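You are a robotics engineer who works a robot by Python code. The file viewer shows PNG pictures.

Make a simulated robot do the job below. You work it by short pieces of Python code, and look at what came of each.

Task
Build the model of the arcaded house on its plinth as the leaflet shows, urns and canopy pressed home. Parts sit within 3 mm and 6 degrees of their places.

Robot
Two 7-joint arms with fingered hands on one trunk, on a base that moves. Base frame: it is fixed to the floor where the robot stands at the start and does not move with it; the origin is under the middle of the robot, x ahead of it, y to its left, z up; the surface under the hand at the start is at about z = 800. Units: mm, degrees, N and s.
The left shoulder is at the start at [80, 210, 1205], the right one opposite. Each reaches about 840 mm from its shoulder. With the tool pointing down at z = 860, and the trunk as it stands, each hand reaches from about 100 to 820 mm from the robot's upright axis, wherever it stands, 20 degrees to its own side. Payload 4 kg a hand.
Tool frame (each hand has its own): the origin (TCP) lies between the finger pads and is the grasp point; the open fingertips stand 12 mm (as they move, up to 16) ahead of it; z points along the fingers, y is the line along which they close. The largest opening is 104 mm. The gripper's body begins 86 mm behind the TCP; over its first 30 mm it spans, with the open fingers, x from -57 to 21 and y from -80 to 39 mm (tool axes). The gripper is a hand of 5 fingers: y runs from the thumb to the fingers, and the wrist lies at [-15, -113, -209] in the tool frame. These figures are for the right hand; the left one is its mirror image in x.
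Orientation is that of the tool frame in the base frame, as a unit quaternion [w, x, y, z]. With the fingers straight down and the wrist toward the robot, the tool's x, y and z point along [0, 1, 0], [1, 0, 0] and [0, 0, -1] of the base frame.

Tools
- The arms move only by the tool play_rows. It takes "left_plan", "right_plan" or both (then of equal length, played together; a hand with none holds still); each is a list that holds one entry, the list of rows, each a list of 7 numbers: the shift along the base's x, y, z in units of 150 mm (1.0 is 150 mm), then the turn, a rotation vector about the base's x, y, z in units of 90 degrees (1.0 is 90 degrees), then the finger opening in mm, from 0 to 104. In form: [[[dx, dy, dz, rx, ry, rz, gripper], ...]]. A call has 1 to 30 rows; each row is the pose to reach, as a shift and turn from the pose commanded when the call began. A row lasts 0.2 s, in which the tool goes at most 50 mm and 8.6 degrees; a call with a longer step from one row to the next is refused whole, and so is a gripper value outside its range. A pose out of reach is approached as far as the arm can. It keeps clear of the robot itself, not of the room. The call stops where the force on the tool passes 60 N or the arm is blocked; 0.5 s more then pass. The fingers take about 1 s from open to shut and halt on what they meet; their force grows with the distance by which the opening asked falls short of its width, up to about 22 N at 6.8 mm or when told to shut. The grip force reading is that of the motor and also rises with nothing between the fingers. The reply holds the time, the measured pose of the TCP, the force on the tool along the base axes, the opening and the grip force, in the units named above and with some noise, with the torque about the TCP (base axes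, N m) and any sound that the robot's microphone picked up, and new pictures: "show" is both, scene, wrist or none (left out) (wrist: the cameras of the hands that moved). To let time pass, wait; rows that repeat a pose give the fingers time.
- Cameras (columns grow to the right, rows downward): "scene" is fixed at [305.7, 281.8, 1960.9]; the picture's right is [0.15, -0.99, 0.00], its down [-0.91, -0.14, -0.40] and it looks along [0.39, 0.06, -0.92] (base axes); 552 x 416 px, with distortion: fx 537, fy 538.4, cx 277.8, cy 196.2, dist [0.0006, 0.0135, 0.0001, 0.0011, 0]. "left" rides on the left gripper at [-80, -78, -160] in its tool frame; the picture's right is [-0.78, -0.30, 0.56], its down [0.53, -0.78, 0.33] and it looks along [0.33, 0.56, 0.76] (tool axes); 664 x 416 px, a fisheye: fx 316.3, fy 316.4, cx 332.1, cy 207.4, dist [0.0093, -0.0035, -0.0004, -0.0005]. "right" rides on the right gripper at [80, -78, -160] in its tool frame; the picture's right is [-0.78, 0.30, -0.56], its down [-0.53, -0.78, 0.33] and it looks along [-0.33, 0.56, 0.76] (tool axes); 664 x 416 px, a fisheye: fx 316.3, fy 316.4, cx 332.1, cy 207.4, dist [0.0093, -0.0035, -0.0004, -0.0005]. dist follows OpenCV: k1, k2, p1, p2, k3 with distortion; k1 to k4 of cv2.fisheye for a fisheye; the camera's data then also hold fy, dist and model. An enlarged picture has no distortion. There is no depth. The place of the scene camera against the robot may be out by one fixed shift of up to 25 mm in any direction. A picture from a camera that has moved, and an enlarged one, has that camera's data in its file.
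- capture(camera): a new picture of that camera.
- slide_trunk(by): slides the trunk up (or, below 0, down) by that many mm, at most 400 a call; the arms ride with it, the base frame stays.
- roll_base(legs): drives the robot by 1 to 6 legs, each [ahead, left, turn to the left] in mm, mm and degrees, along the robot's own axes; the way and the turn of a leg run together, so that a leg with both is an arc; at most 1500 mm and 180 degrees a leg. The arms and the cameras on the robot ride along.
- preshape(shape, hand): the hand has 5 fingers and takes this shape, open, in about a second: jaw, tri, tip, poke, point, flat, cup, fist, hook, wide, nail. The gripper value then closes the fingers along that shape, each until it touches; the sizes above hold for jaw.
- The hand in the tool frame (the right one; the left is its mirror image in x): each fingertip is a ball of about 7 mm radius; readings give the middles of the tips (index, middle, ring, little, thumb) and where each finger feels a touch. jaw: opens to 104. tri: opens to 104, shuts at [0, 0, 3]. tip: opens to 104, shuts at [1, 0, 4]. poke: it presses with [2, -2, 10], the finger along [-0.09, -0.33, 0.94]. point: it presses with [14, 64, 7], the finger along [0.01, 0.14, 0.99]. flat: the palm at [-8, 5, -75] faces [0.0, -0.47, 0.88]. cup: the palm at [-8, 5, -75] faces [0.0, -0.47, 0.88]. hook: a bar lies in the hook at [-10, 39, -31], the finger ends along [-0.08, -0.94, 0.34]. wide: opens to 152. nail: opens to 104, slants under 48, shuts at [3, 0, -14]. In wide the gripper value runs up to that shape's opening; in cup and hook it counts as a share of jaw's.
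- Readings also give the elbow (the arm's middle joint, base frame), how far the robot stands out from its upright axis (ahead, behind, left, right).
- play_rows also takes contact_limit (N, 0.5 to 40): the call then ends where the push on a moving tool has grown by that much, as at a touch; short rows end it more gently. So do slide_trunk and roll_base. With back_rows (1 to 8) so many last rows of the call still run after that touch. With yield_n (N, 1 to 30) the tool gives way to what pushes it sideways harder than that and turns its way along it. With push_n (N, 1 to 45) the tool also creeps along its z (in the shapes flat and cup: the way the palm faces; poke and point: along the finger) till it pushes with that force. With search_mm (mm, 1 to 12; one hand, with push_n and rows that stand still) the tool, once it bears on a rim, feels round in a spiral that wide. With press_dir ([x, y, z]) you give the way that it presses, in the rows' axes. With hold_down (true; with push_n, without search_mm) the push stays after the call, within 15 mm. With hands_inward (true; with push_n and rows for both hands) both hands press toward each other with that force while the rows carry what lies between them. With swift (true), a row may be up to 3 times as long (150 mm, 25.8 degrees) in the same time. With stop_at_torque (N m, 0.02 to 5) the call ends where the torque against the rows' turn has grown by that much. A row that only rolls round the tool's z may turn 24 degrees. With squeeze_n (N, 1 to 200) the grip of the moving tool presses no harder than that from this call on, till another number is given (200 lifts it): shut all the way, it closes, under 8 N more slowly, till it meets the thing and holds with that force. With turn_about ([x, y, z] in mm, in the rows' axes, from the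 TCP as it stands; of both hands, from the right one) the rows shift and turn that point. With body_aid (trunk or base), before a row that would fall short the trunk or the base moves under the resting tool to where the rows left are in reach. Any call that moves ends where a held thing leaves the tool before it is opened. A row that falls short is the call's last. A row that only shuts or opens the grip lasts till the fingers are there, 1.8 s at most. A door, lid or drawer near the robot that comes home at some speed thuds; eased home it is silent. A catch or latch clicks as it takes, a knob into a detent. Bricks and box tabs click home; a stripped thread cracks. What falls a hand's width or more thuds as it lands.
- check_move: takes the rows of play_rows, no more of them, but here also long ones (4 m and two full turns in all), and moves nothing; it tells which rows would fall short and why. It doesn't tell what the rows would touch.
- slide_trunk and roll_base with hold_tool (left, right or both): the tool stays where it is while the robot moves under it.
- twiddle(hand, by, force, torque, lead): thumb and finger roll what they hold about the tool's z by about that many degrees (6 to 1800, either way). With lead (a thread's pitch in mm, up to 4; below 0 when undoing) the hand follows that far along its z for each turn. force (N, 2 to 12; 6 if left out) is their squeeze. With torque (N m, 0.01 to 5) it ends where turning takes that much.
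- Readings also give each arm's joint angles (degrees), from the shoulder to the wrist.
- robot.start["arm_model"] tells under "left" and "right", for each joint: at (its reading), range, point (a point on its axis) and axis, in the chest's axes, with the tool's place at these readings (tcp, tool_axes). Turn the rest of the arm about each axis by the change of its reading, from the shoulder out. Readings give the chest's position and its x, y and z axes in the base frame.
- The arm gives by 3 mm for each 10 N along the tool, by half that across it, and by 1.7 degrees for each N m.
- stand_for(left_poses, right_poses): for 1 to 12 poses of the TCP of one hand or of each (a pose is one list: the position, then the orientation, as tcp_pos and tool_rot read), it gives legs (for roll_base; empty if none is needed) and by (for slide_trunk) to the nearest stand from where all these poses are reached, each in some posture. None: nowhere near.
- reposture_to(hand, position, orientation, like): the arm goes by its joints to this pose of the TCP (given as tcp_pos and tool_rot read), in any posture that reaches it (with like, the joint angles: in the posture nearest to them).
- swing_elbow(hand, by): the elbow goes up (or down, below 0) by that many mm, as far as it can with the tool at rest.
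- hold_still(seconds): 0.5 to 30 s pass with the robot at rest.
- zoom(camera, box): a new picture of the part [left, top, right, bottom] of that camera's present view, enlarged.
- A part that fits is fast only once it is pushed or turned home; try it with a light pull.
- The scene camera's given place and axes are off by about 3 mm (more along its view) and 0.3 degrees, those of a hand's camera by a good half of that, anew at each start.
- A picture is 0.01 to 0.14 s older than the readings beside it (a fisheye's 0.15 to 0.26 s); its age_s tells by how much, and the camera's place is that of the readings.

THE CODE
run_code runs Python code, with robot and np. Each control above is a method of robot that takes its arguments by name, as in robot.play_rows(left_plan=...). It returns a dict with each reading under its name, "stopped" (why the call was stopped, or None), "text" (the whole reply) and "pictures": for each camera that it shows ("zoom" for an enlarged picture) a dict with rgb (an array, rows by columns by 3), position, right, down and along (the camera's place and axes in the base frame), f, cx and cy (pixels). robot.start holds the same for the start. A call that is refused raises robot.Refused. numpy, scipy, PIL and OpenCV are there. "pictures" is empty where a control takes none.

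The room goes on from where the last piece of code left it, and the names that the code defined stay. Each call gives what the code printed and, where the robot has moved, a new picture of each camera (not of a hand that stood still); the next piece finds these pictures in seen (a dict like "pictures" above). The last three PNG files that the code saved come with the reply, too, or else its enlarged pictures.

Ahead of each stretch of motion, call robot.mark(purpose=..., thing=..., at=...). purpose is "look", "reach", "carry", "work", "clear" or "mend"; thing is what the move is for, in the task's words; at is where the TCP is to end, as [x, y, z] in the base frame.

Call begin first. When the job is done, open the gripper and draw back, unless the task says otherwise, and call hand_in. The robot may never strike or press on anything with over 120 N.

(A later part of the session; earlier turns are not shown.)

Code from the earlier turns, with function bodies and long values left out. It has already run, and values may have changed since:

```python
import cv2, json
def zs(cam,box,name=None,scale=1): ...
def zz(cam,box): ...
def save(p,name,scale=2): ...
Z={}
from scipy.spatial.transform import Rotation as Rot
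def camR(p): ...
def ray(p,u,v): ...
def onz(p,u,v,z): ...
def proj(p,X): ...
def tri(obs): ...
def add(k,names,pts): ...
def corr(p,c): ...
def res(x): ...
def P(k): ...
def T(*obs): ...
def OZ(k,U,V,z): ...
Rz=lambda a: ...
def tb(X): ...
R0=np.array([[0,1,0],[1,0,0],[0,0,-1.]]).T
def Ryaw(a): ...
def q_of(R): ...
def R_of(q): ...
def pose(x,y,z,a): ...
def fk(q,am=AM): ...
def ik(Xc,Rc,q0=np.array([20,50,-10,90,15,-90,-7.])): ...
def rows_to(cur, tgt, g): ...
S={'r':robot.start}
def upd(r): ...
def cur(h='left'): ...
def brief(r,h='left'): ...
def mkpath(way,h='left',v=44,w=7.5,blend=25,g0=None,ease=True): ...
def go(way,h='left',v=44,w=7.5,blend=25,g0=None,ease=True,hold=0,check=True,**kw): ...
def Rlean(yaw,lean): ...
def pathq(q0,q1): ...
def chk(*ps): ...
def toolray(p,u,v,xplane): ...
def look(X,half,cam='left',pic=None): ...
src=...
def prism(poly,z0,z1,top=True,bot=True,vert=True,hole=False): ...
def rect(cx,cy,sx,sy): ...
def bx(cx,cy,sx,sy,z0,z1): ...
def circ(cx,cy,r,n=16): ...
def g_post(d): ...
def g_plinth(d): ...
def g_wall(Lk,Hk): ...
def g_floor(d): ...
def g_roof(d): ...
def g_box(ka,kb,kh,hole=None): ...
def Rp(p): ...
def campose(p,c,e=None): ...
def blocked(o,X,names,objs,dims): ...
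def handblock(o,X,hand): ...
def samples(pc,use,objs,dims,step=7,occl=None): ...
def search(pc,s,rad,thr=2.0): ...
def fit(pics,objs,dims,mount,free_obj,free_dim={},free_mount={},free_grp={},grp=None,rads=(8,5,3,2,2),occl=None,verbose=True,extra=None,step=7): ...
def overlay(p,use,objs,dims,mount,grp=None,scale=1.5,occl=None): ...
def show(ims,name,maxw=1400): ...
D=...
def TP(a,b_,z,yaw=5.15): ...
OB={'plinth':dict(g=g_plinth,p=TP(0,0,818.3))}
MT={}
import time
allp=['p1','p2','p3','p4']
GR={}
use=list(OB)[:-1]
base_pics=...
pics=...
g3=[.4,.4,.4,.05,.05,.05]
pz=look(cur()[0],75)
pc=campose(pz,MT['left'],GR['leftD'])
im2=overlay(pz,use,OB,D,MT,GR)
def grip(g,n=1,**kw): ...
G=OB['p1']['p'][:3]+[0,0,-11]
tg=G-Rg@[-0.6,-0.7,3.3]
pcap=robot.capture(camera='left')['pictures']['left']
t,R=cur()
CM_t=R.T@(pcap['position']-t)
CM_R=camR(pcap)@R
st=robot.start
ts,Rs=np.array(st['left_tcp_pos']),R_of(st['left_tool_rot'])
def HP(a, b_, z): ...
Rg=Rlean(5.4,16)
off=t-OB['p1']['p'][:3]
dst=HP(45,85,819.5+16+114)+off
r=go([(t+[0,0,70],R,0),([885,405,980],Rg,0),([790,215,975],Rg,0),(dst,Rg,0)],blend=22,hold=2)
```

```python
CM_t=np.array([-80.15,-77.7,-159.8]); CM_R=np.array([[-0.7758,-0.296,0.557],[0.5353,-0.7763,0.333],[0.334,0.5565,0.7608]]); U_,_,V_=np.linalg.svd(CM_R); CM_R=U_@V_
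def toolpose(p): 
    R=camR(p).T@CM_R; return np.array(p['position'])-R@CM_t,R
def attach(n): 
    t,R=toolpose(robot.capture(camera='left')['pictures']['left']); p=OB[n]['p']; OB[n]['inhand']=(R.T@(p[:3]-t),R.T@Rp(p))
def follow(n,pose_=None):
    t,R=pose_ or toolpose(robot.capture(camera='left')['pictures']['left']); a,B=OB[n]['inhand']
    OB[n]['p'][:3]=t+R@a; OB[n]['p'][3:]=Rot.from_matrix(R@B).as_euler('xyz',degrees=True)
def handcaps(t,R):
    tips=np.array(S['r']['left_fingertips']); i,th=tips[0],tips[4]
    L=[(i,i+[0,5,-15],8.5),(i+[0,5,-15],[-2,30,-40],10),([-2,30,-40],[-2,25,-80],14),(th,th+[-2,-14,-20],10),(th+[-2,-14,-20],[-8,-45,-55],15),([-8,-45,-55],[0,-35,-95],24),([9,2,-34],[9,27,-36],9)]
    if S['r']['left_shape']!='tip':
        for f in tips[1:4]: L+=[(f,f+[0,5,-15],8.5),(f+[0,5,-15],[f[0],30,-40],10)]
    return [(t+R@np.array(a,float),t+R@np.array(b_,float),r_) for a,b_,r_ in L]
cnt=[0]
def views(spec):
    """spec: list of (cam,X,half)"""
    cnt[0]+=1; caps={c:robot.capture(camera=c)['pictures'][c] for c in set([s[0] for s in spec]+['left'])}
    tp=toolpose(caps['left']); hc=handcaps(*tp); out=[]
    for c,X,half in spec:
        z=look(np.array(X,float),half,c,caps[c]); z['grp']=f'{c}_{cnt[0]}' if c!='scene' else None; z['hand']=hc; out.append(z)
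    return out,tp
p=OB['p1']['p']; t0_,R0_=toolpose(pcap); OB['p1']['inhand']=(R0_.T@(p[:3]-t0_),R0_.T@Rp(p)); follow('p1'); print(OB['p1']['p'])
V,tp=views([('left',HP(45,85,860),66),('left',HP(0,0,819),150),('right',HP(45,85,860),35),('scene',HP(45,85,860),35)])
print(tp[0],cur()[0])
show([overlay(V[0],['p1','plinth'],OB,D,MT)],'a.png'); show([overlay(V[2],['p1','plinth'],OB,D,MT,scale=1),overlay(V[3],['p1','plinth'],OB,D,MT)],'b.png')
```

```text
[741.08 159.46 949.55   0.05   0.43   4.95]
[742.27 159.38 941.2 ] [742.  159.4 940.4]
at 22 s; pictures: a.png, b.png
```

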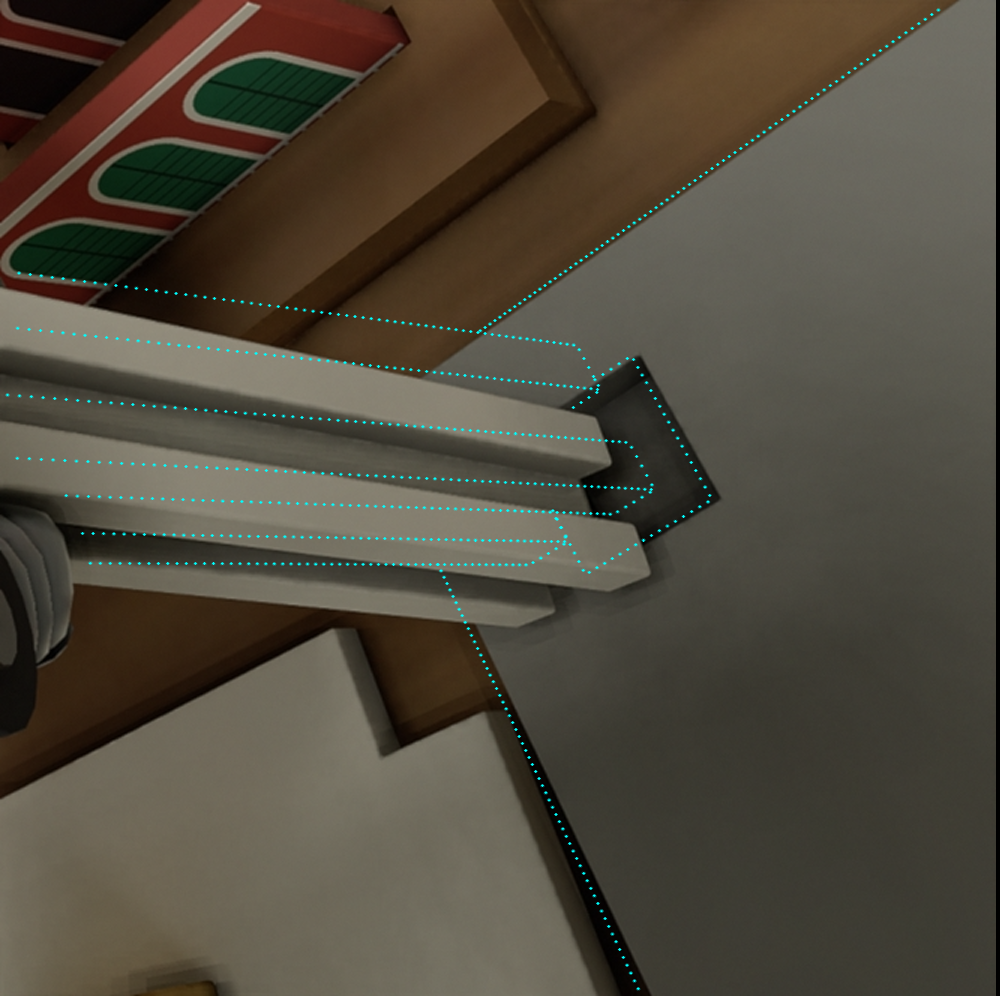

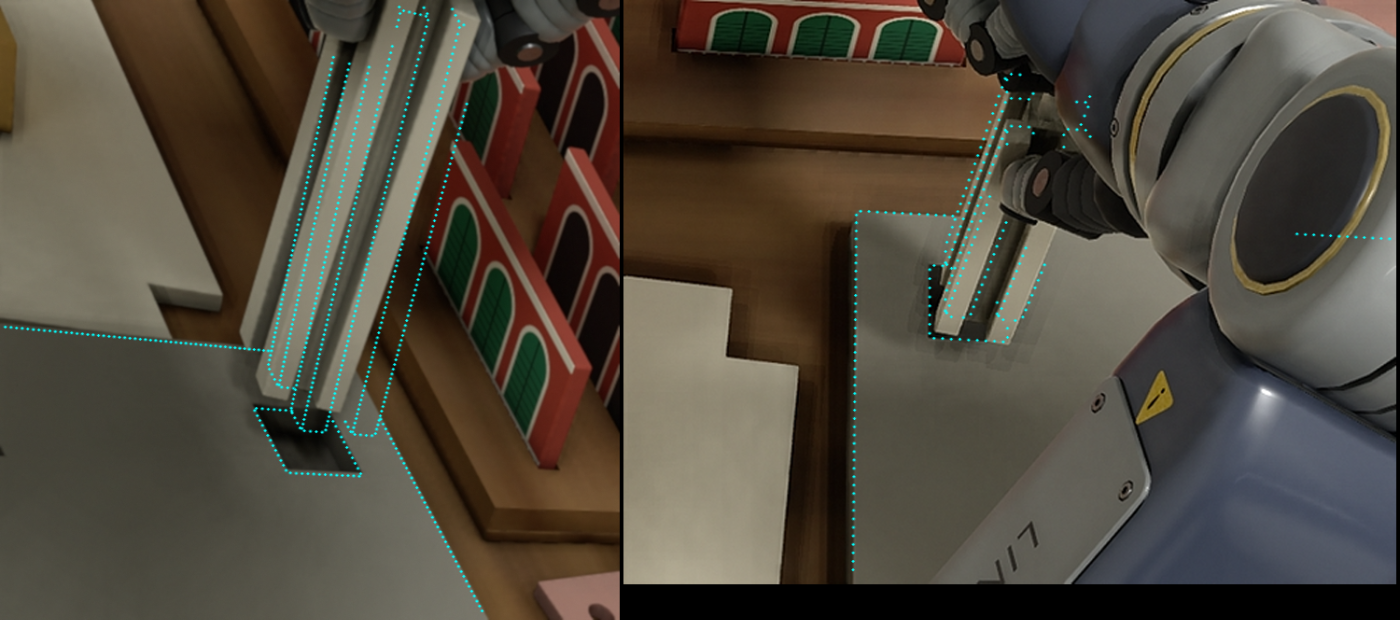

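```python
src2='''
def gradmaps(p,sig):
    key='gr%g'%sig
    if key not in p:
        im=np.sqrt(p['rgb'].astype(np.float32)+8)*20
        im=cv2.GaussianBlur(im,(0,0),1.0); gx=cv2.Sobel(im,cv2.CV_32F,1,0)/8; gy=cv2.Sobel(im,cv2.CV_32F,0,1)/8
        xx=(gx*gx).mean(2);yy=(gy*gy).mean(2);xy=(gx*gy).mean(2);m=np.sqrt(xx+yy)+1e-6;w=np.minimum(m,5)/m**2
        T_=np.stack([(xx-yy)*w,2*xy*w],-1); p[key]=cv2.GaussianBlur(T_,(0,0),sig)
    return p[key]
def coarse(pics,n,pivot,sig,grp=None,iters=(8,5,3,2,1.5),N=500,seed=0):
    rng_=np.random.default_rng(seed);ob=OB[n];p0=ob['p'].copy();R0_=Rp(p0);piv=p0[:3]+R0_@pivot;data=[]
    for p in pics:
        pc=campose(p,MT[p['cam']],(grp or GR).get(p.get('grp')));ss=samples(pc,[n],OB,D,step=12,occl=OCC())
        if not ss: continue
        s=ss[0];E=np.array(ob['g'](D)[0]);Dn=(E[s['idx'],1]-E[s['idx'],0])@R0_.T;Dn/=np.linalg.norm(Dn,axis=1)[:,None]
        data.append((p,pc,s['X']-piv,Dn,camR(pc)))
    def score(xs,sg):
        Rs=Rot.from_rotvec(xs[:,3:],degrees=True).as_matrix();tot=0
        for p,pc,X,Dn,Rc in data:
            G=gradmaps(p,sg);H,W=G.shape[:2]
            Y=(np.einsum('nij,kj->nki',Rs,X)+piv+xs[:,None,:3]-pc['position'])@Rc.T;Y2=Y+np.einsum('nij,kj->nki',Rs,Dn)@Rc.T*.1
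            uv=Y[...,:2]/Y[...,2:]*pc['f']+[pc['cx'],pc['cy']];tg=Y2[...,:2]/Y2[...,2:]-Y[...,:2]/Y[...,2:];tg/=np.linalg.norm(tg,axis=2,keepdims=True)
            u=np.round(uv[...,0]).astype(int);v=np.round(uv[...,1]).astype(int);ok=(u>=0)&(u<W)&(v>=0)&(v<H);g=G[np.clip(v,0,H-1),np.clip(u,0,W-1)]
            tot=tot+(ok*(g[...,0]*(tg[...,1]**2-tg[...,0]**2)-g[...,1]*2*tg[...,0]*tg[...,1])).sum(1)
        return tot/sum(len(d[2]) for d in data)*(1-.01*((xs/np.maximum(sig,1e-6))**2).sum(1))
    sig=np.array(sig,float);xs=rng_.normal(size=(N*8,6))*sig;xs[0]=0
    for k,sg in enumerate(np.repeat(iters,2)):
        sc=np.concatenate([score(xs[i:i+N],sg) for i in range(0,len(xs),N)]);o=np.argsort(-sc)[:max(6,40-4*k)];el=xs[o]
        best=el[0];bs=sc[o[0]];xs=np.r_[el,el[rng_.integers(len(el),size=N*2)]+rng_.normal(size=(N*2,6))*sig*.35*.75**k]
    dR=Rot.from_rotvec(best[3:],degrees=True).as_matrix()
    ob['p'][:3]=piv+best[:3]+dR@(p0[:3]-piv);ob['p'][3:]=Rot.from_matrix(dR@R0_).as_euler('xyz',degrees=True)
    print('coarse',n,best,'score %.2f'%bs);return best
def OCC(): return list(OB)
'''
exec(src2)
t0=time.time()
V0,_=views([('left',tp[0],60)]); V=V+V0
coarse([V[0],V[2],V[4]],'p1',[0,0,-11],[1.5,1.5,2,3,4,5])
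print(time.time()-t0)
gs={v['grp']:[.7,.7,.7,.06,.06,.06] for v in V if v['grp']}
fit([(V[0],['p1','plinth']),(V[1],['plinth']),(V[2],['p1','plinth']),(V[4],['p1']),(views([('right',HP(0,0,819),75)])[0][0]|{'grp':V[2]['grp']},['plinth'])],OB,D,MT,{'p1':[3,3,3,3,3,3]},{'pL':3},free_grp=gs,grp=GR,rads=(10,6,4,2,2))
show([overlay(V[0],['p1','plinth'],OB,D,MT,GR),overlay(V[4],['p1','plinth'],OB,D,MT,GR)],'a.png',1800); show([overlay(V[2],['p1','plinth'],OB,D,MT,GR,scale=1),overlay(V[3],['p1','plinth'],OB,D,MT)],'b.png')
```

```text
coarse p1 [-0.62  1.12  0.94  2.89  3.12 -7.54] score 3.30
14.517132043838501
fit n 1993 found 0.97 med 0.22 px
   p1 [741.1  160.64 950.67   1.46   4.04  -3.08] sd [0.22 0.38 0.49 0.29 0.15 0.12]
   grp left_1 [-0.93  0.44 -0.03  0.08 -0.03  0.03]
   grp right_1 [ 0.39  1.31 -0.3  -0.02 -0.05  0.06]
   grp left_2 [-0.62  0.27  0.11  0.01 -0.02 -0.01]
   {'pL': 113.0}
at 22 s; pictures: a.png, b.png
```

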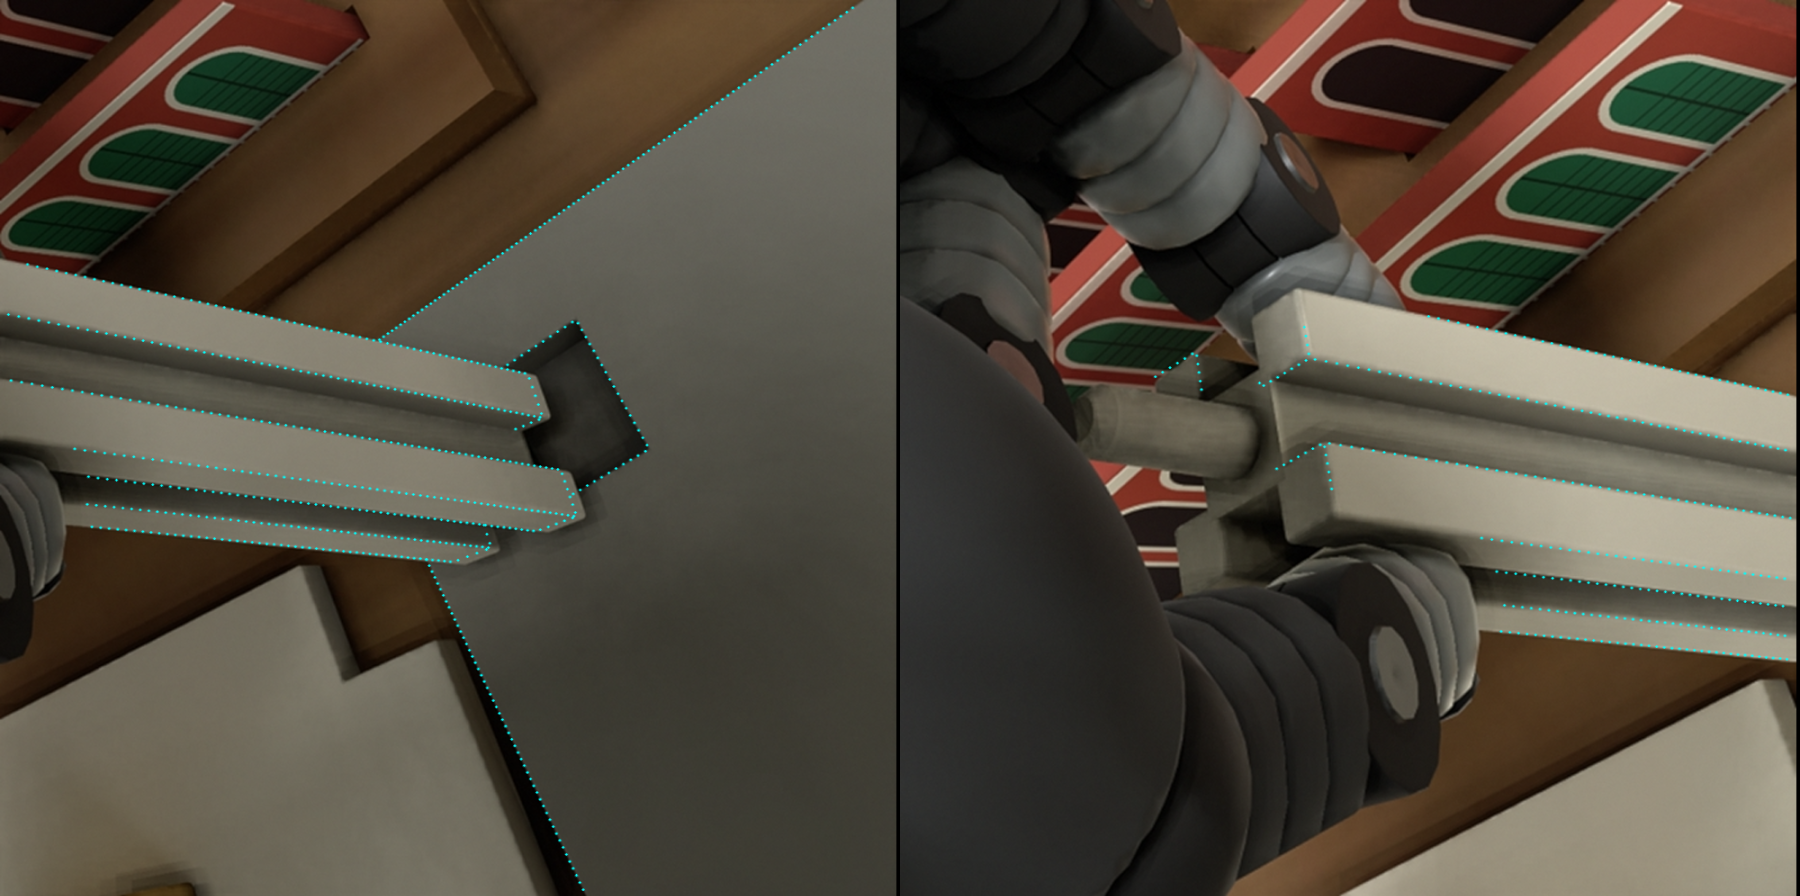

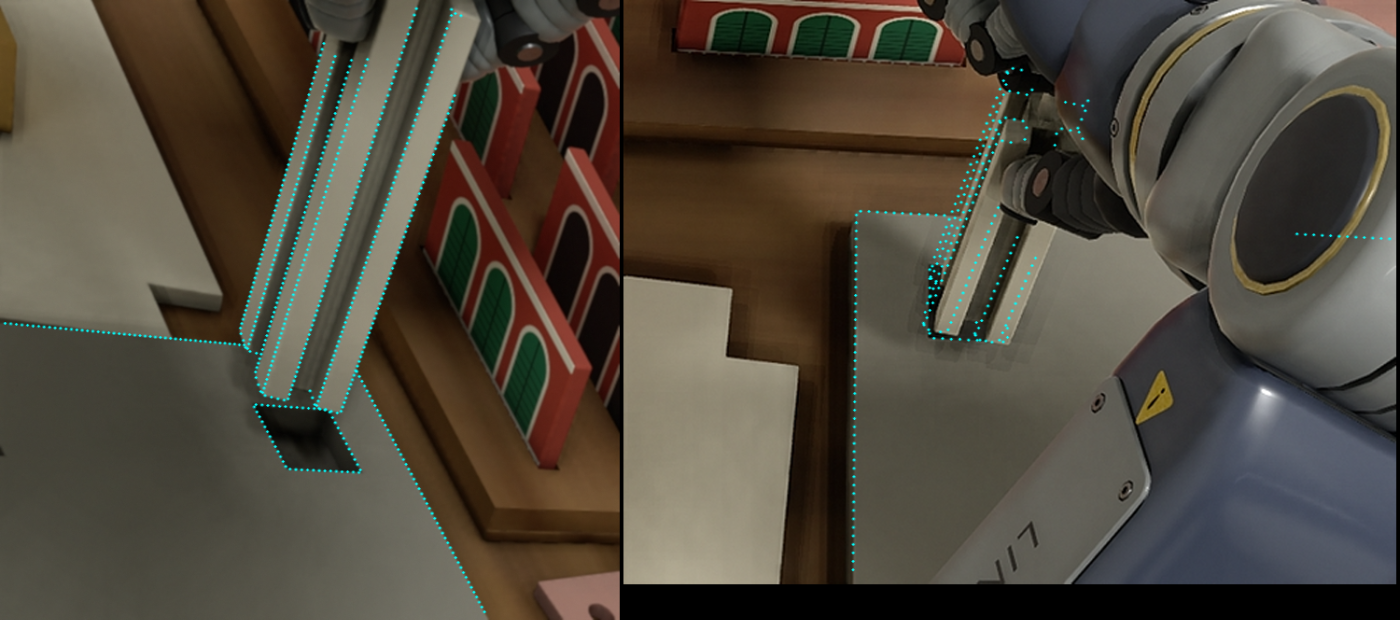

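```python
_hc=handcaps
def handcaps(t,R):
    L=_hc(t,R)
    for a,b_,r_ in [([15,5,-75],[15,-25,-105],38),([15,-25,-105],[15,-113,-209],46)]: L.append((t+R@np.array(a,float),t+R@np.array(b_,float),r_))
    return L
V[3]['hand']=handcaps(*tp); V[4]['grp']=V[0]['grp']
Vr=views([('right',HP(0,0,819),75)])[0][0]; Vr['grp']=V[2]['grp']
OB['p1']['p'][3]=0.0; D['pL']=114
gs={V[0]['grp']:[.7,.7,.7,.06,.06,.06],V[2]['grp']:[.7,.7,.7,.06,.06,.06]}
fit([(V[0],['p1','plinth']),(V[1],['plinth']),(V[2],['p1','plinth']),(V[4],['p1']),(V[3],['p1']),(Vr,['plinth'])],OB,D,MT,{'p1':[3,3,3,3,3,3]},{'pL':3,'pg':.5,'pw':.2},free_grp=gs,grp=GR,rads=(14,10,6,4,2,2))
show([overlay(V[0],['p1','plinth'],OB,D,MT,GR),overlay(V[3],['p1','plinth'],OB,D,MT,scale=2)],'a.png',1800)
```

```text
fit n 2108 found 0.98 med 0.21 px
   p1 [740.57 159.48 952.39   0.71   4.45  -2.89] sd [0.11 0.14 0.18 0.11 0.07 0.1 ]
   grp left_1 [-0.81  0.51 -0.11  0.11 -0.05  0.05]
   grp right_1 [ 0.45  1.48 -0.22 -0.   -0.06  0.06]
   {'pL': 112.42, 'pg': 7.27, 'pw': 19.77}
at 22 s; pictures: a.png
```

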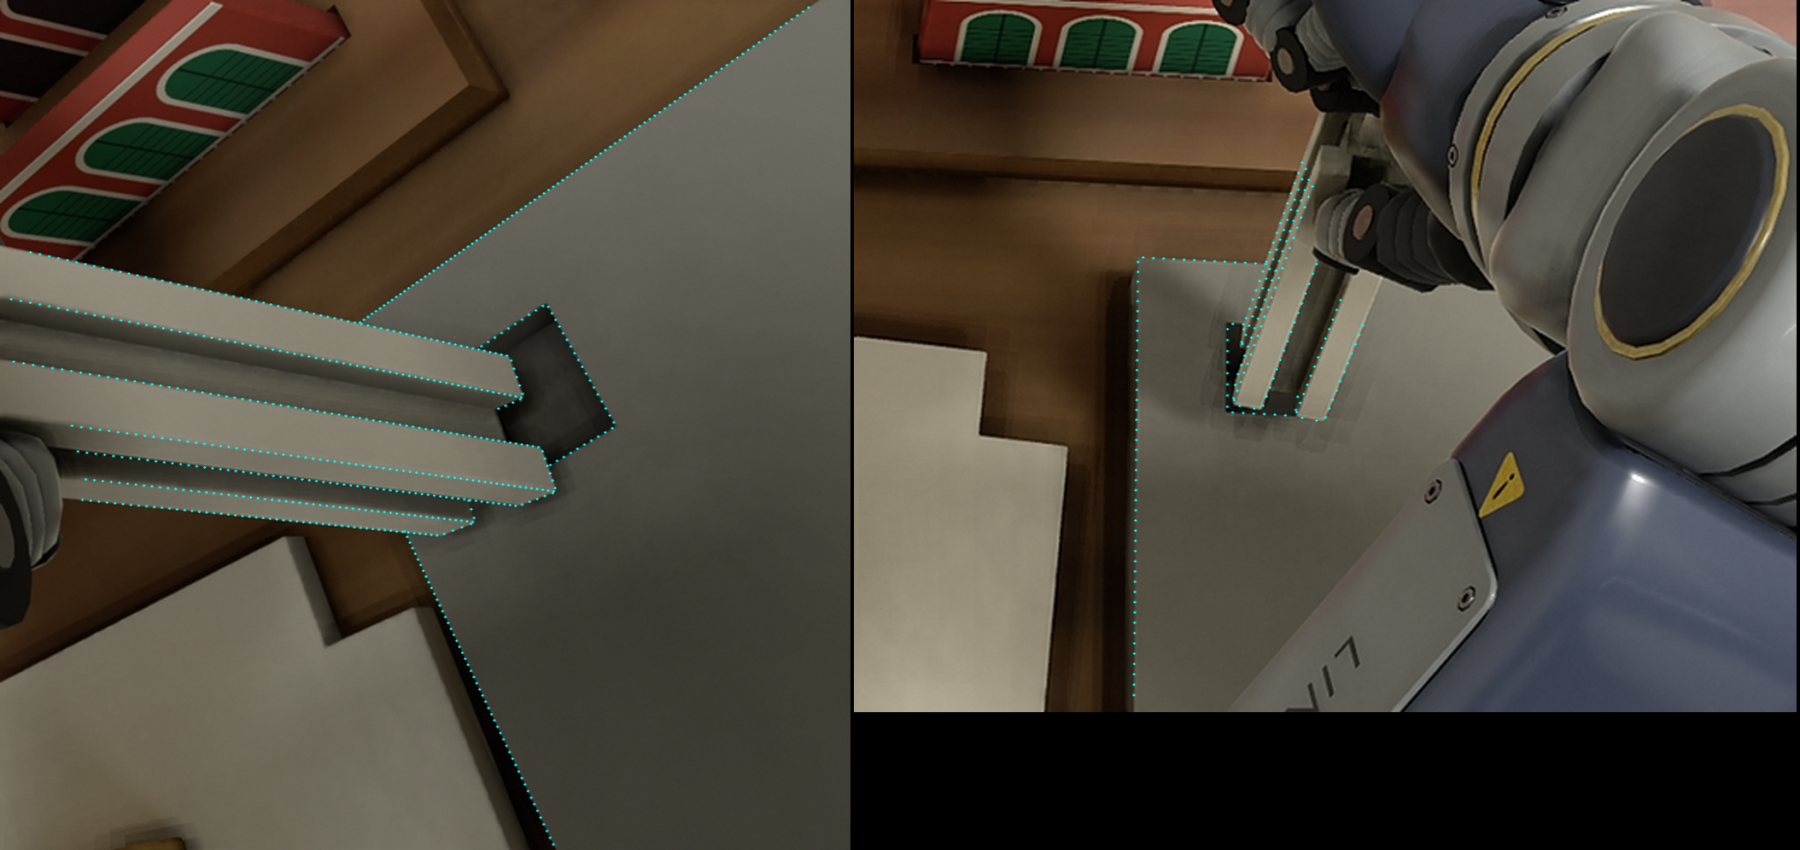

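```python
D.update(pL=112.4,pg=7.3,pw=19.8)
_cur=cur
def cur(h='left'):
    return toolpose(robot.capture(camera='left')['pictures']['left']) if h=='left' else _cur(h)
def tool_for(n,p):
    a,B=OB[n]['inhand']; R=Rp(p)@B.T; return np.array(p[:3])-R@a,R
def HPp(a,b_,z,dyaw=0): return np.r_[HP(a,b_,z),0,0,OB['plinth']['p'][5]+dyaw]
def rel(n,pt=(0,0,0)):
    p=OB[n]['p'];q=OB['plinth']['p'];X=Rz(-q[5])@(p[:3]+Rp(p)@pt-q[:3]); e=Rot.from_matrix(Rz(-q[5])@Rp(p)).as_euler('xyz',degrees=True); return X,e
attach('p1'); print(OB['p1']['inhand'])
ZP=OB['plinth']['p'][2]
t,R=tool_for('p1',HPp(45,85,ZP+3+D['pL']))
r=go([(t,R,0)],v=14,w=3.5,hold=2)
def meas_post(n,a,b_,co=None,sig=(1,1,1,1,1,1),rads=(8,5,3,2,2),img=True):
    follow(n); X=OB[n]['p'][:3]+Rp(OB[n]['p'])@[0,0,-D['pL']]
    V,tp=views([('left',X+[0,0,22],60),('left',HP(0,0,819),150),('right',X+[0,0,35],35),('scene',X+[0,0,35],35),('left',OB[n]['p'][:3]-[0,0,10],60),('right',HP(0,0,819),75)])
    gs={V[0]['grp']:[.7,.7,.7,.06,.06,.06],V[2]['grp']:[.7,.7,.7,.06,.06,.06]}
    fit([(V[0],['plinth']),(V[1],['plinth']),(V[5],['plinth'])],OB,D,MT,{},free_grp=gs,grp=GR,rads=(10,5,3,2),verbose=False,step=12)
    if co is not None: coarse([V[0],V[2],V[3],V[4]],n,[0,0,-11],co,N=300)
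    fit([(V[0],[n]),(V[2],[n]),(V[3],[n]),(V[4],[n])],OB,D,MT,{n:sig},grp=GR,rads=rads)
    X,e=rel(n,[0,0,-D['pL']]); print('foot error',X-[a,b_,0],'angles',e,'grp',GR[V[0]['grp']]); attach(n)
    if img: show([overlay(V[0],[n,'plinth'],OB,D,MT,GR,scale=1),overlay(V[2],[n,'plinth'],OB,D,MT,GR,scale=.7),overlay(V[3],[n,'plinth'],OB,D,MT,scale=1)],'a.png',1700)
    return V
V=meas_post('p1',45,85)
```

```text
(array([  3.34,  -1.73, -10.67]), array([[-0.16,  0.95,  0.25],
       [ 0.99,  0.15,  0.07],
       [ 0.03,  0.26, -0.96]]))
t 23.7 stop None | rpy [14.97 -4.3  13.29] | tcp_pos=[743.2, 161.8, 922.2] contact_force=[-0.1, 0.5, -0.3] moment=[-0.02, 0.0, -0.02] finger_gap=13.1 finger_force=9.7 joint angles=[-4.3, 24.5, -28.0, 106.1, -27.5, -104.0, 28.5]
   >> left_touch: [[-1.1, 8.0, 4.0], -, -, -, [3.4, -11.1, 2.5]]
fit n 1233 found 0.90 med 0.52 px
   p1 [740.26 161.78 934.13   0.33   0.59   3.33] sd [0.05 0.11 0.1  0.06 0.04 0.09]
foot error [-0.9  1.2  2. ] angles [ 0.33  0.59 -1.85] grp [-0.06  0.7  -0.41  0.02  0.03  0.02]
at 24 s; pictures: scene, left, a.png
```

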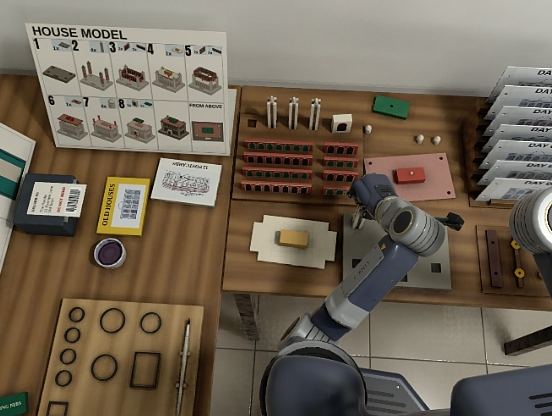

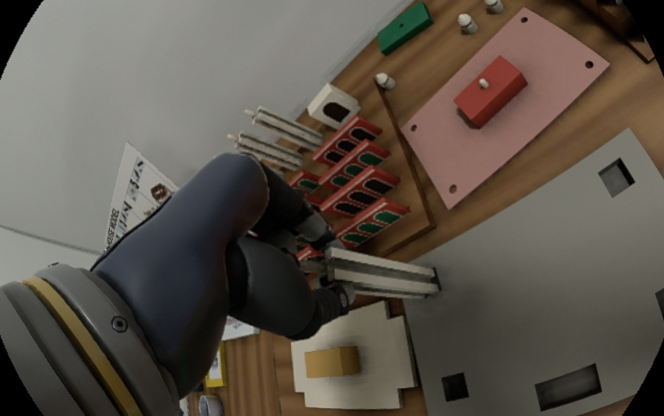

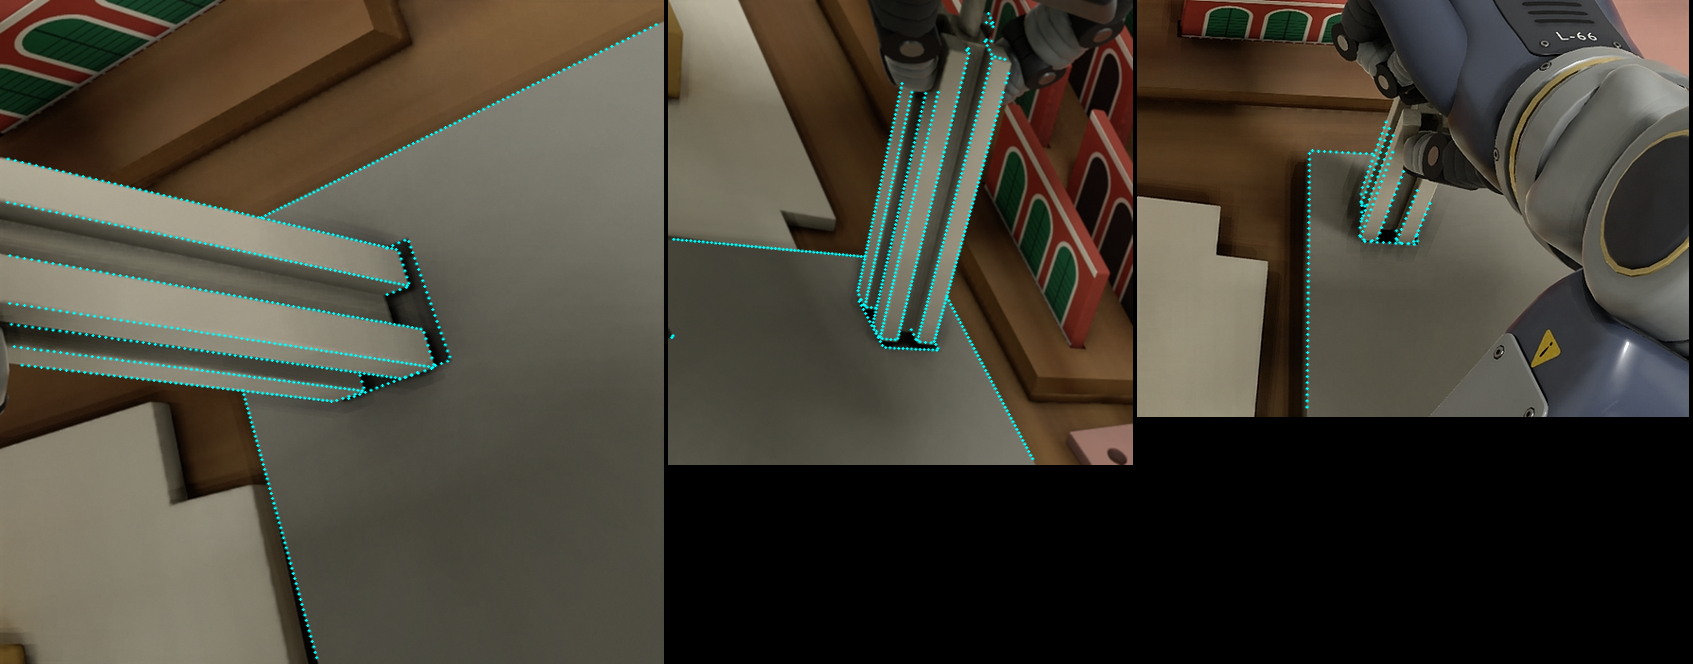

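```python
t,R=tool_for('p1',HPp(45,85,ZP+1.5+D['pL'])); t_prev=t.copy()
r=go([(t,R,0)],v=8,w=2,hold=2)
print('tool err',cur()[0]-t_prev)
V=meas_post('p1',45,85); print(OB['p1']['inhand'])
```

```text
t 24.4 stop None | rpy [14.3  -4.74 15.32] | tcp_pos=[743.2, 161.5, 922.5] contact_force=[0.5, 0.8, -0.9] moment=[0.03, -0.01, -0.01] finger_gap=13.1 finger_force=10.0 joint angles=[-4.9, 24.8, -27.9, 105.6, -28.5, -104.7, 30.6]
   >> left_touch: [[-1.6, 8.5, 3.9], -, -, -, [2.5, -10.7, 2.0]]
tool err [-0.76 -0.55 -0.54]
fit n 1206 found 0.93 med 0.33 px
   p1 [740.52 162.16 932.36  -0.76   0.43   5.25] sd [0.05 0.12 0.12 0.07 0.04 0.09]
foot error [-0.31 -0.64  0.24] angles [-0.76  0.43  0.08] grp [-1.01 -0.04 -0.18  0.03 -0.04  0.01]
(array([ 3.7 , -1.1 , -9.44]), array([[-0.19,  0.95,  0.26],
       [ 0.98,  0.17,  0.09],
       [ 0.04,  0.27, -0.96]]))
at 24 s; pictures: scene, a.png
```

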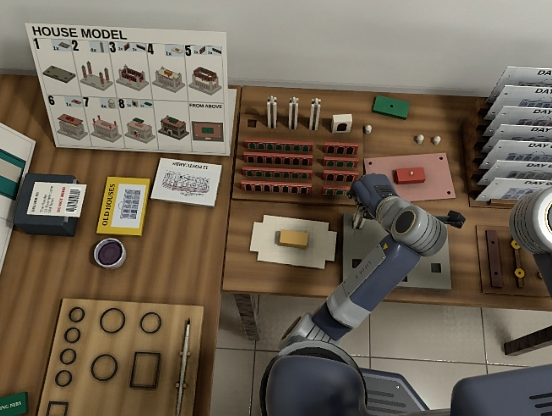

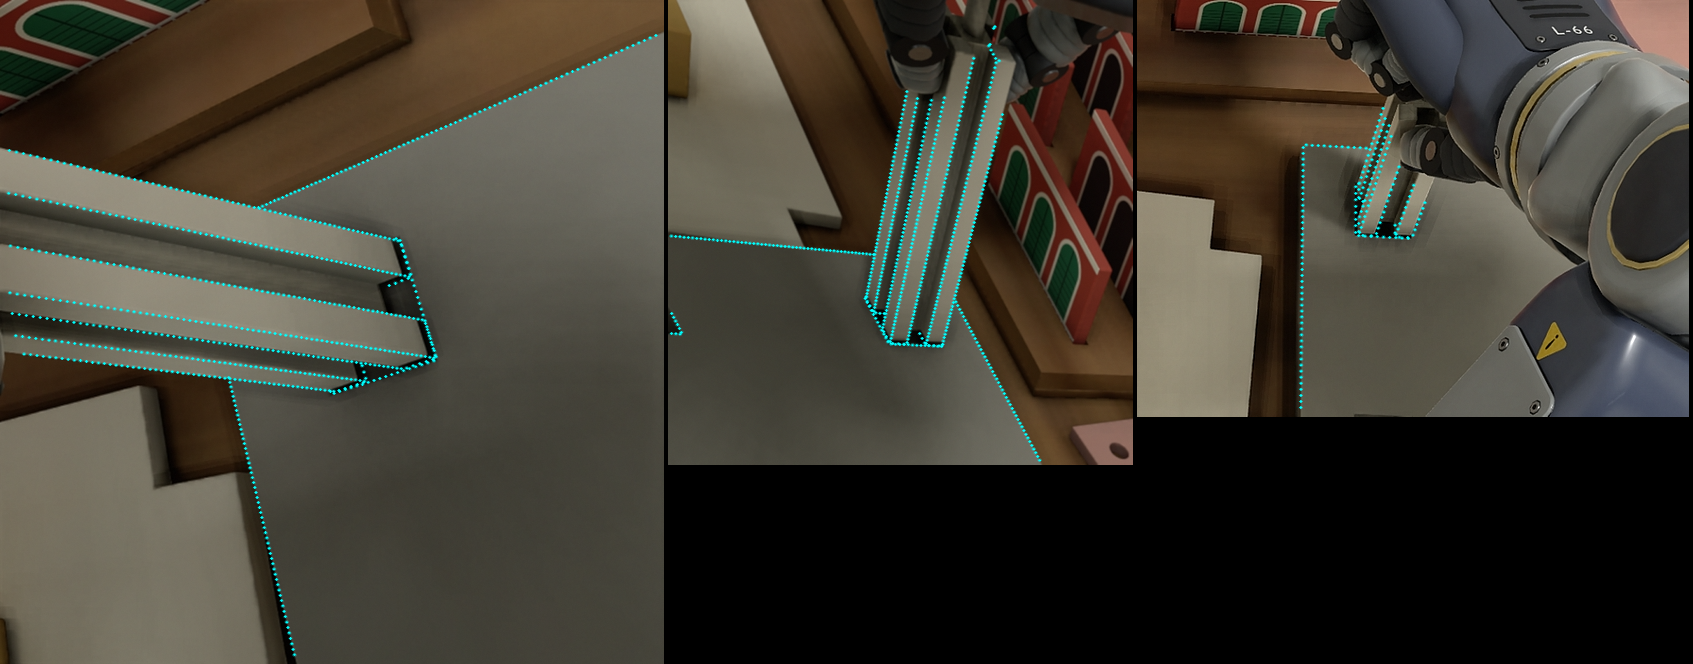

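```python
src3=src[src.index('def samples'):src.index('def fit')]
src3=src3.replace("idx=[];ts=[]","idx=[];ts=[];pl=[]")
src3=src3.replace("for t in (np.arange(m)+.5)/m: idx.append(i);ts.append(t)","pv=ob['pol'](e,f1,f2) if 'pol' in ob else None\n            for t in (np.arange(m)+.5)/m: idx.append(i);ts.append(t);pl.append(np.zeros(3) if pv is None else R@pv)")
src3=src3.replace("        ok=(uv[:,0]>4)","        pl=np.array(pl);dv=proj(pc,X+pl*.1)-uv;sgn=np.sign(np.round(-dv[:,0]*tg[:,1]+dv[:,1]*tg[:,0],6))\n        ok=(uv[:,0]>4)")
src3=src3.replace("X=X[ok]))","X=X[ok],sgn=sgn[ok]))")
src3=src3.replace("    sc=np.where(pk","    lum=(prof[:,2:]-prof[:,:-2]).mean(2);pk&=(lum*s['sgn'][:,None]<=0)\n    sc=np.where(pk")
exec(src3)
bright=lambda e,f1,f2: (e[2]+e[3]) if min(f1,f2)<0 else None
for n in allp+['porch']: OB[n]['pol']=bright
OB['plinth']['pol']=lambda e,f1,f2: e[3] if (abs(e[0,1])<100) else None
def truetool(v): return toolpose(campose(v,np.zeros(6),GR.get(v['grp'])))
def attach(n,tp):
    t,R=tp; p=OB[n]['p']; OB[n]['inhand']=(R.T@(p[:3]-t),R.T@Rp(p))
n='p1'; OB[n]['p'][2]+=1.5
fit([(V[0],[n]),(V[2],[n]),(V[3],[n]),(V[4],[n])],OB,D,MT,{n:[1]*6},grp=GR,rads=(10,8,5,3,2,2))
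print(rel(n,[0,0,-D['pL']])); attach(n,truetool(V[0])); print(OB[n]['inhand'][0], truetool(V[0])[0])
im=overlay(V[0],[n,'plinth'],OB,D,MT,GR,scale=3)[600:1300,800:1500]; im0=cv2.resize(V[0]['rgb'],None,fx=3,fy=3,interpolation=cv2.INTER_CUBIC)[600:1300,800:1500]
show([im,im0],'a.png')
```

```text
fit n 1204 found 0.94 med 0.28 px
   p1 [740.23 161.51 933.73  -0.14   0.09   5.34] sd [0.05 0.1  0.1  0.06 0.04 0.09]
(array([45.01, 84.96,  1.59]), array([-0.14,  0.09,  0.17]))
[  2.75  -1.78 -10.13] [742.81 162.06 923.42]
at 24 s; pictures: a.png
```

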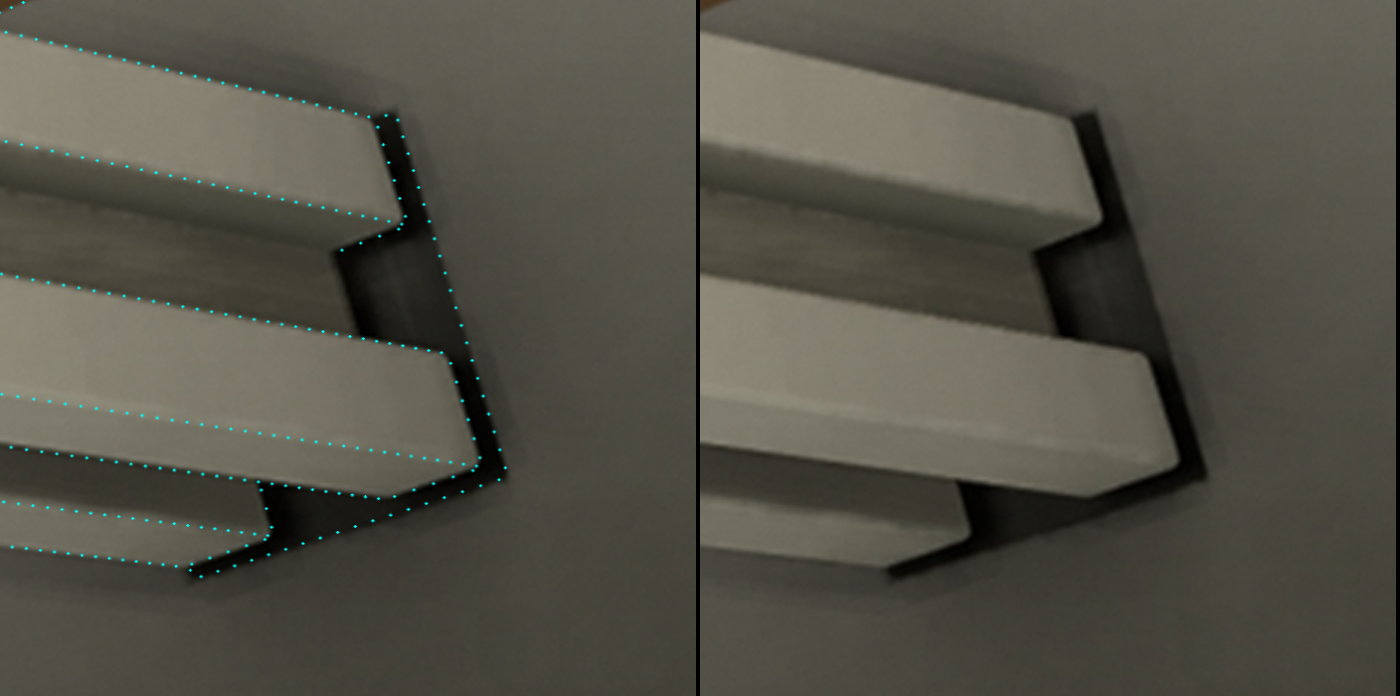

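```python
def rmove(steps,g,**kw):
    """steps: list of shifts (mm) from the present commanded pose"""
    rows=[[float(s_[0])/150,float(s_[1])/150,float(s_[2])/150]+[float(x)/90 for x in (s_[3:6] if len(s_)>3 else (0,0,0))]+[g] for s_ in steps]
    r=upd(robot.play_rows(left_plan=[rows],**kw)); brief(r); return r
robot.mark(purpose='carry',thing='first post',at=[742.8,162,910])
r=rmove([(0,0,-z) for z in (1,2,3.5,5.5,8,10,12,14,16)],0,contact_limit=3)
print(r['text'][:400])
V=meas_post('p1',45,85)
```

```text
t 26.8 stop stopped in row 9 (left hand): the force on the tool changed by as much as was asked; the commanded pose now lies on the row's line, as far along as the tool got | rpy [14.29 -4.76 15.48] | tcp_pos=[743.7, 162.6, 911.9] contact_force=[-0.4, -0.5, 0.2] moment=[0.02, -0.01, 0.06] finger_gap=12.0 finger_force=13.6 joint angles=[-4.6, 23.2, -27.9, 104.9, -28.9, -102.6, 31.4]
   >> left_touch: [[-2.8, 7.9, 3.6], -, -, -, [2.5, -11.3, 2.4]]
time: 26.8
left_tcp_pos: [743.7, 162.6, 911.9]
left_tool_rot: [-0.074, 0.596, 0.792, 0.108]
left_contact_force: [-0.4, -0.5, 0.2]
left_moment: [0.02, -0.01, 0.06]
left_finger_gap: 12.0
left_finger_force: 13.6
left_shape: tip
left_fingertips: [[-2.9, 10.0, 3.8], [9.3, -1.6, -59.2], [24.8, -3.5, -66.4], [37.4, -6.4, -69.9], [3.4, -15.2, 1.4]]
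left_touch: [[-2.8, 7.9, 3.6], -, -, -, [2.5, -11.3, 2.4]
fit n 1064 found 0.93 med 0.31 px
   p1 [741.53 161.54 922.11  -0.07   0.8    2.33] sd [0.08 0.18 0.19 0.14 0.07 0.09]
foot error [ -0.1    0.09 -10.02] angles [-0.07  0.8  -2.84] grp [ 0.06 -0.48 -0.82  0.04  0.02 -0.01]
Traceback (most recent call last):
  File "code40", line 8, in <module>
    V=meas_post('p1',45,85)
  File "code37", line 21, in meas_post
    X,e=rel(n,[0,0,-D['pL']]); print('foot error',X-[a,b_,0],'angles',e,'grp',GR[V[0]['grp']]); attach(n)
                                                                                                ~~~~~~^^^
TypeError: attach() missing 1 required positional argument: 'tp'
at 27 s; pictures: scene, left, 185_zoom.png, 186_zoom.png, 188_zoom.png
```

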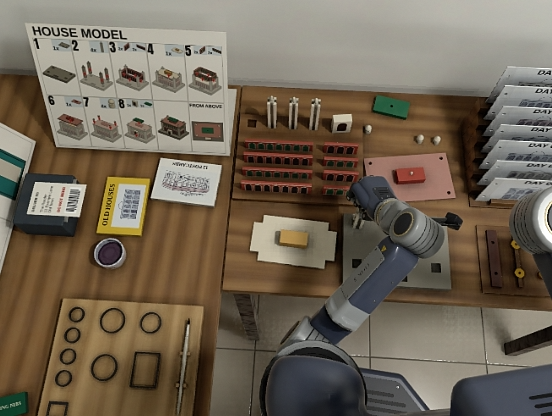

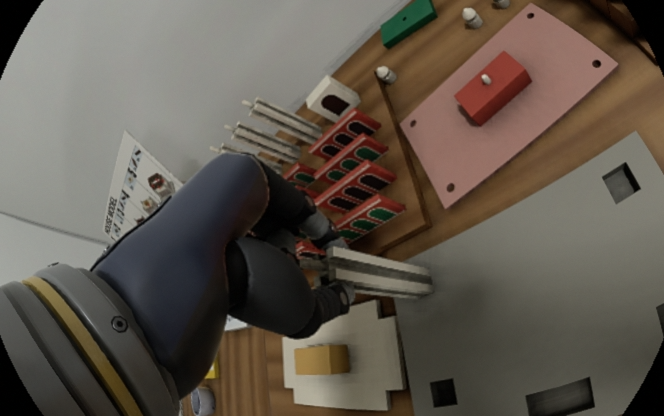

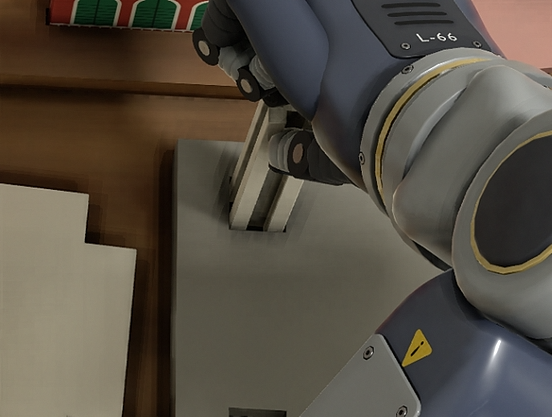

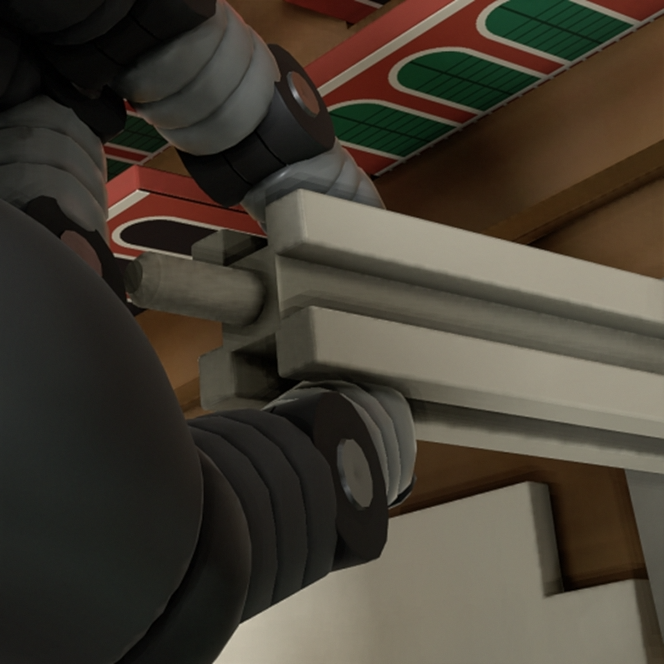

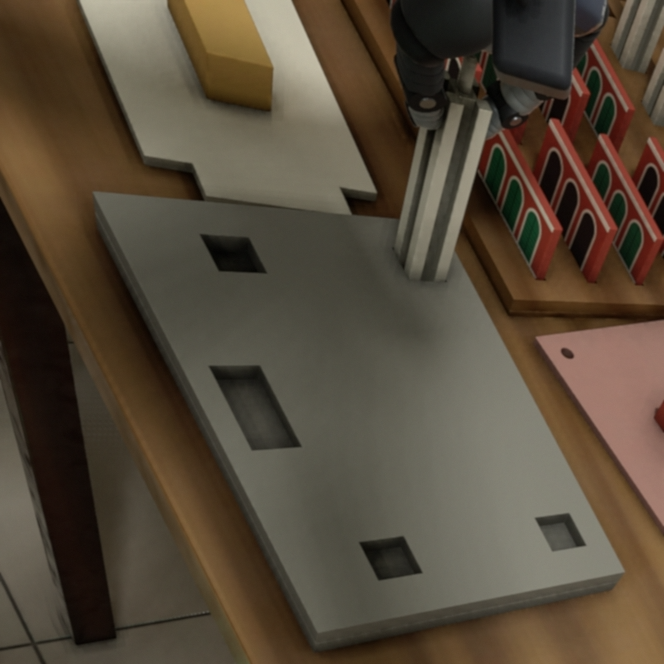

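```python
def Rrpy(r_,p_,y_): return Rot.from_euler('xyz',[r_,p_,y_],degrees=True).as_matrix()@R0
def meas_post(n,a,b_,co=None,sig=(1,1,1,1,1,1),rads=(10,7,5,3,2,2),img=True,scene=True):
    follow(n); X=OB[n]['p'][:3]+Rp(OB[n]['p'])@[0,0,-D['pL']]
    V,tp=views([('left',X+[0,0,22],60),('left',HP(0,0,819),150),('right',X+[0,0,35],40),('scene',X+[0,0,35],35),('left',OB[n]['p'][:3]-[0,0,10],60),('right',HP(0,0,819),75)])
    gs={V[0]['grp']:[.7,.7,.7,.06,.06,.06],V[2]['grp']:[.7,.7,.7,.06,.06,.06]}
    fit([(V[0],['plinth']),(V[1],['plinth']),(V[5],['plinth'])],OB,D,MT,{},free_grp=gs,grp=GR,rads=(10,5,3,2),verbose=False,step=12)
    follow(n,truetool(V[0])); ids=[0,2,4]+([3] if scene else [])
    if co is not None: coarse([V[i] for i in ids],n,[0,0,-11],co,N=300)
    fit([(V[i],[n]) for i in ids],OB,D,MT,{n:sig},grp=GR,rads=rads)
    X,e=rel(n,[0,0,-D['pL']]); print('foot error',X-[a,b_,0],'angles',e,'grp',GR[V[0]['grp']]); S['tp']=truetool(V[0]); S['tpt']=S['r']['time']; attach(n,S['tp']); print('inhand',OB[n]['inhand'][0])
    if img: show([overlay(V[0],[n,'plinth'],OB,D,MT,GR,scale=1),overlay(V[2],[n,'plinth'],OB,D,MT,GR,scale=.7),overlay(V[3],[n,'plinth'],OB,D,MT,scale=1)[:,130:430]],'a.png',1500)
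    return V
def cur(h='left'):
    if h!='left': return _cur(h)
    if S.get('tpt')==S['r']['time']: return S['tp']
    return toolpose(robot.capture(camera='left')['pictures']['left'])
PINCH=np.array([-0.6,-1.3,3.2])
def pick_post(n,via):
    Rg=Rrpy(0,-3.5,OB[n]['p'][5]+4.5); tg=OB[n]['p'][:3]+[0,0,-11]-Rg@PINCH
    robot.mark(purpose='reach',thing='next post',at=list(tg))
    r=go(via+[(tg+[-25,0,52],Rg,34),(tg+[0,0,42],Rg,34),(tg,Rg,32)],g0=34,blend=14,v=40)
    return r
robot.mark(purpose='clear',thing='first post',at=[743,162,960])
r=rmove([(0,0,0,0,0,1.5),(0,0,0,0,0,1.5)],34)
t,R=cur()
r=pick_post('p2',[(t+[0,0,48],R,34)])
```

```text
t 27.7 stop None | rpy [14.38 -4.51 16.66] | tcp_pos=[741.8, 162.1, 910.2] contact_force=[-0.5, 0.1, -0.6] moment=[-0.01, 0.0, 0.0] finger_gap=29.9 finger_force=0.0 joint angles=[-5.1, 23.6, -27.9, 104.2, -29.4, -103.4, 32.6]
t 31.4 stop None | rpy [-0.06 -3.49 10.07] | tcp_pos=[971.6, 389.6, 908.7] contact_force=[-0.6, -0.4, 0.0] moment=[-0.01, 0.02, 0.02] finger_gap=34.3 finger_force=0.2 joint angles=[17.8, 55.5, -4.9, 49.1, 7.0, -64.0, -4.1]
at 31 s; pictures: scene, left
```

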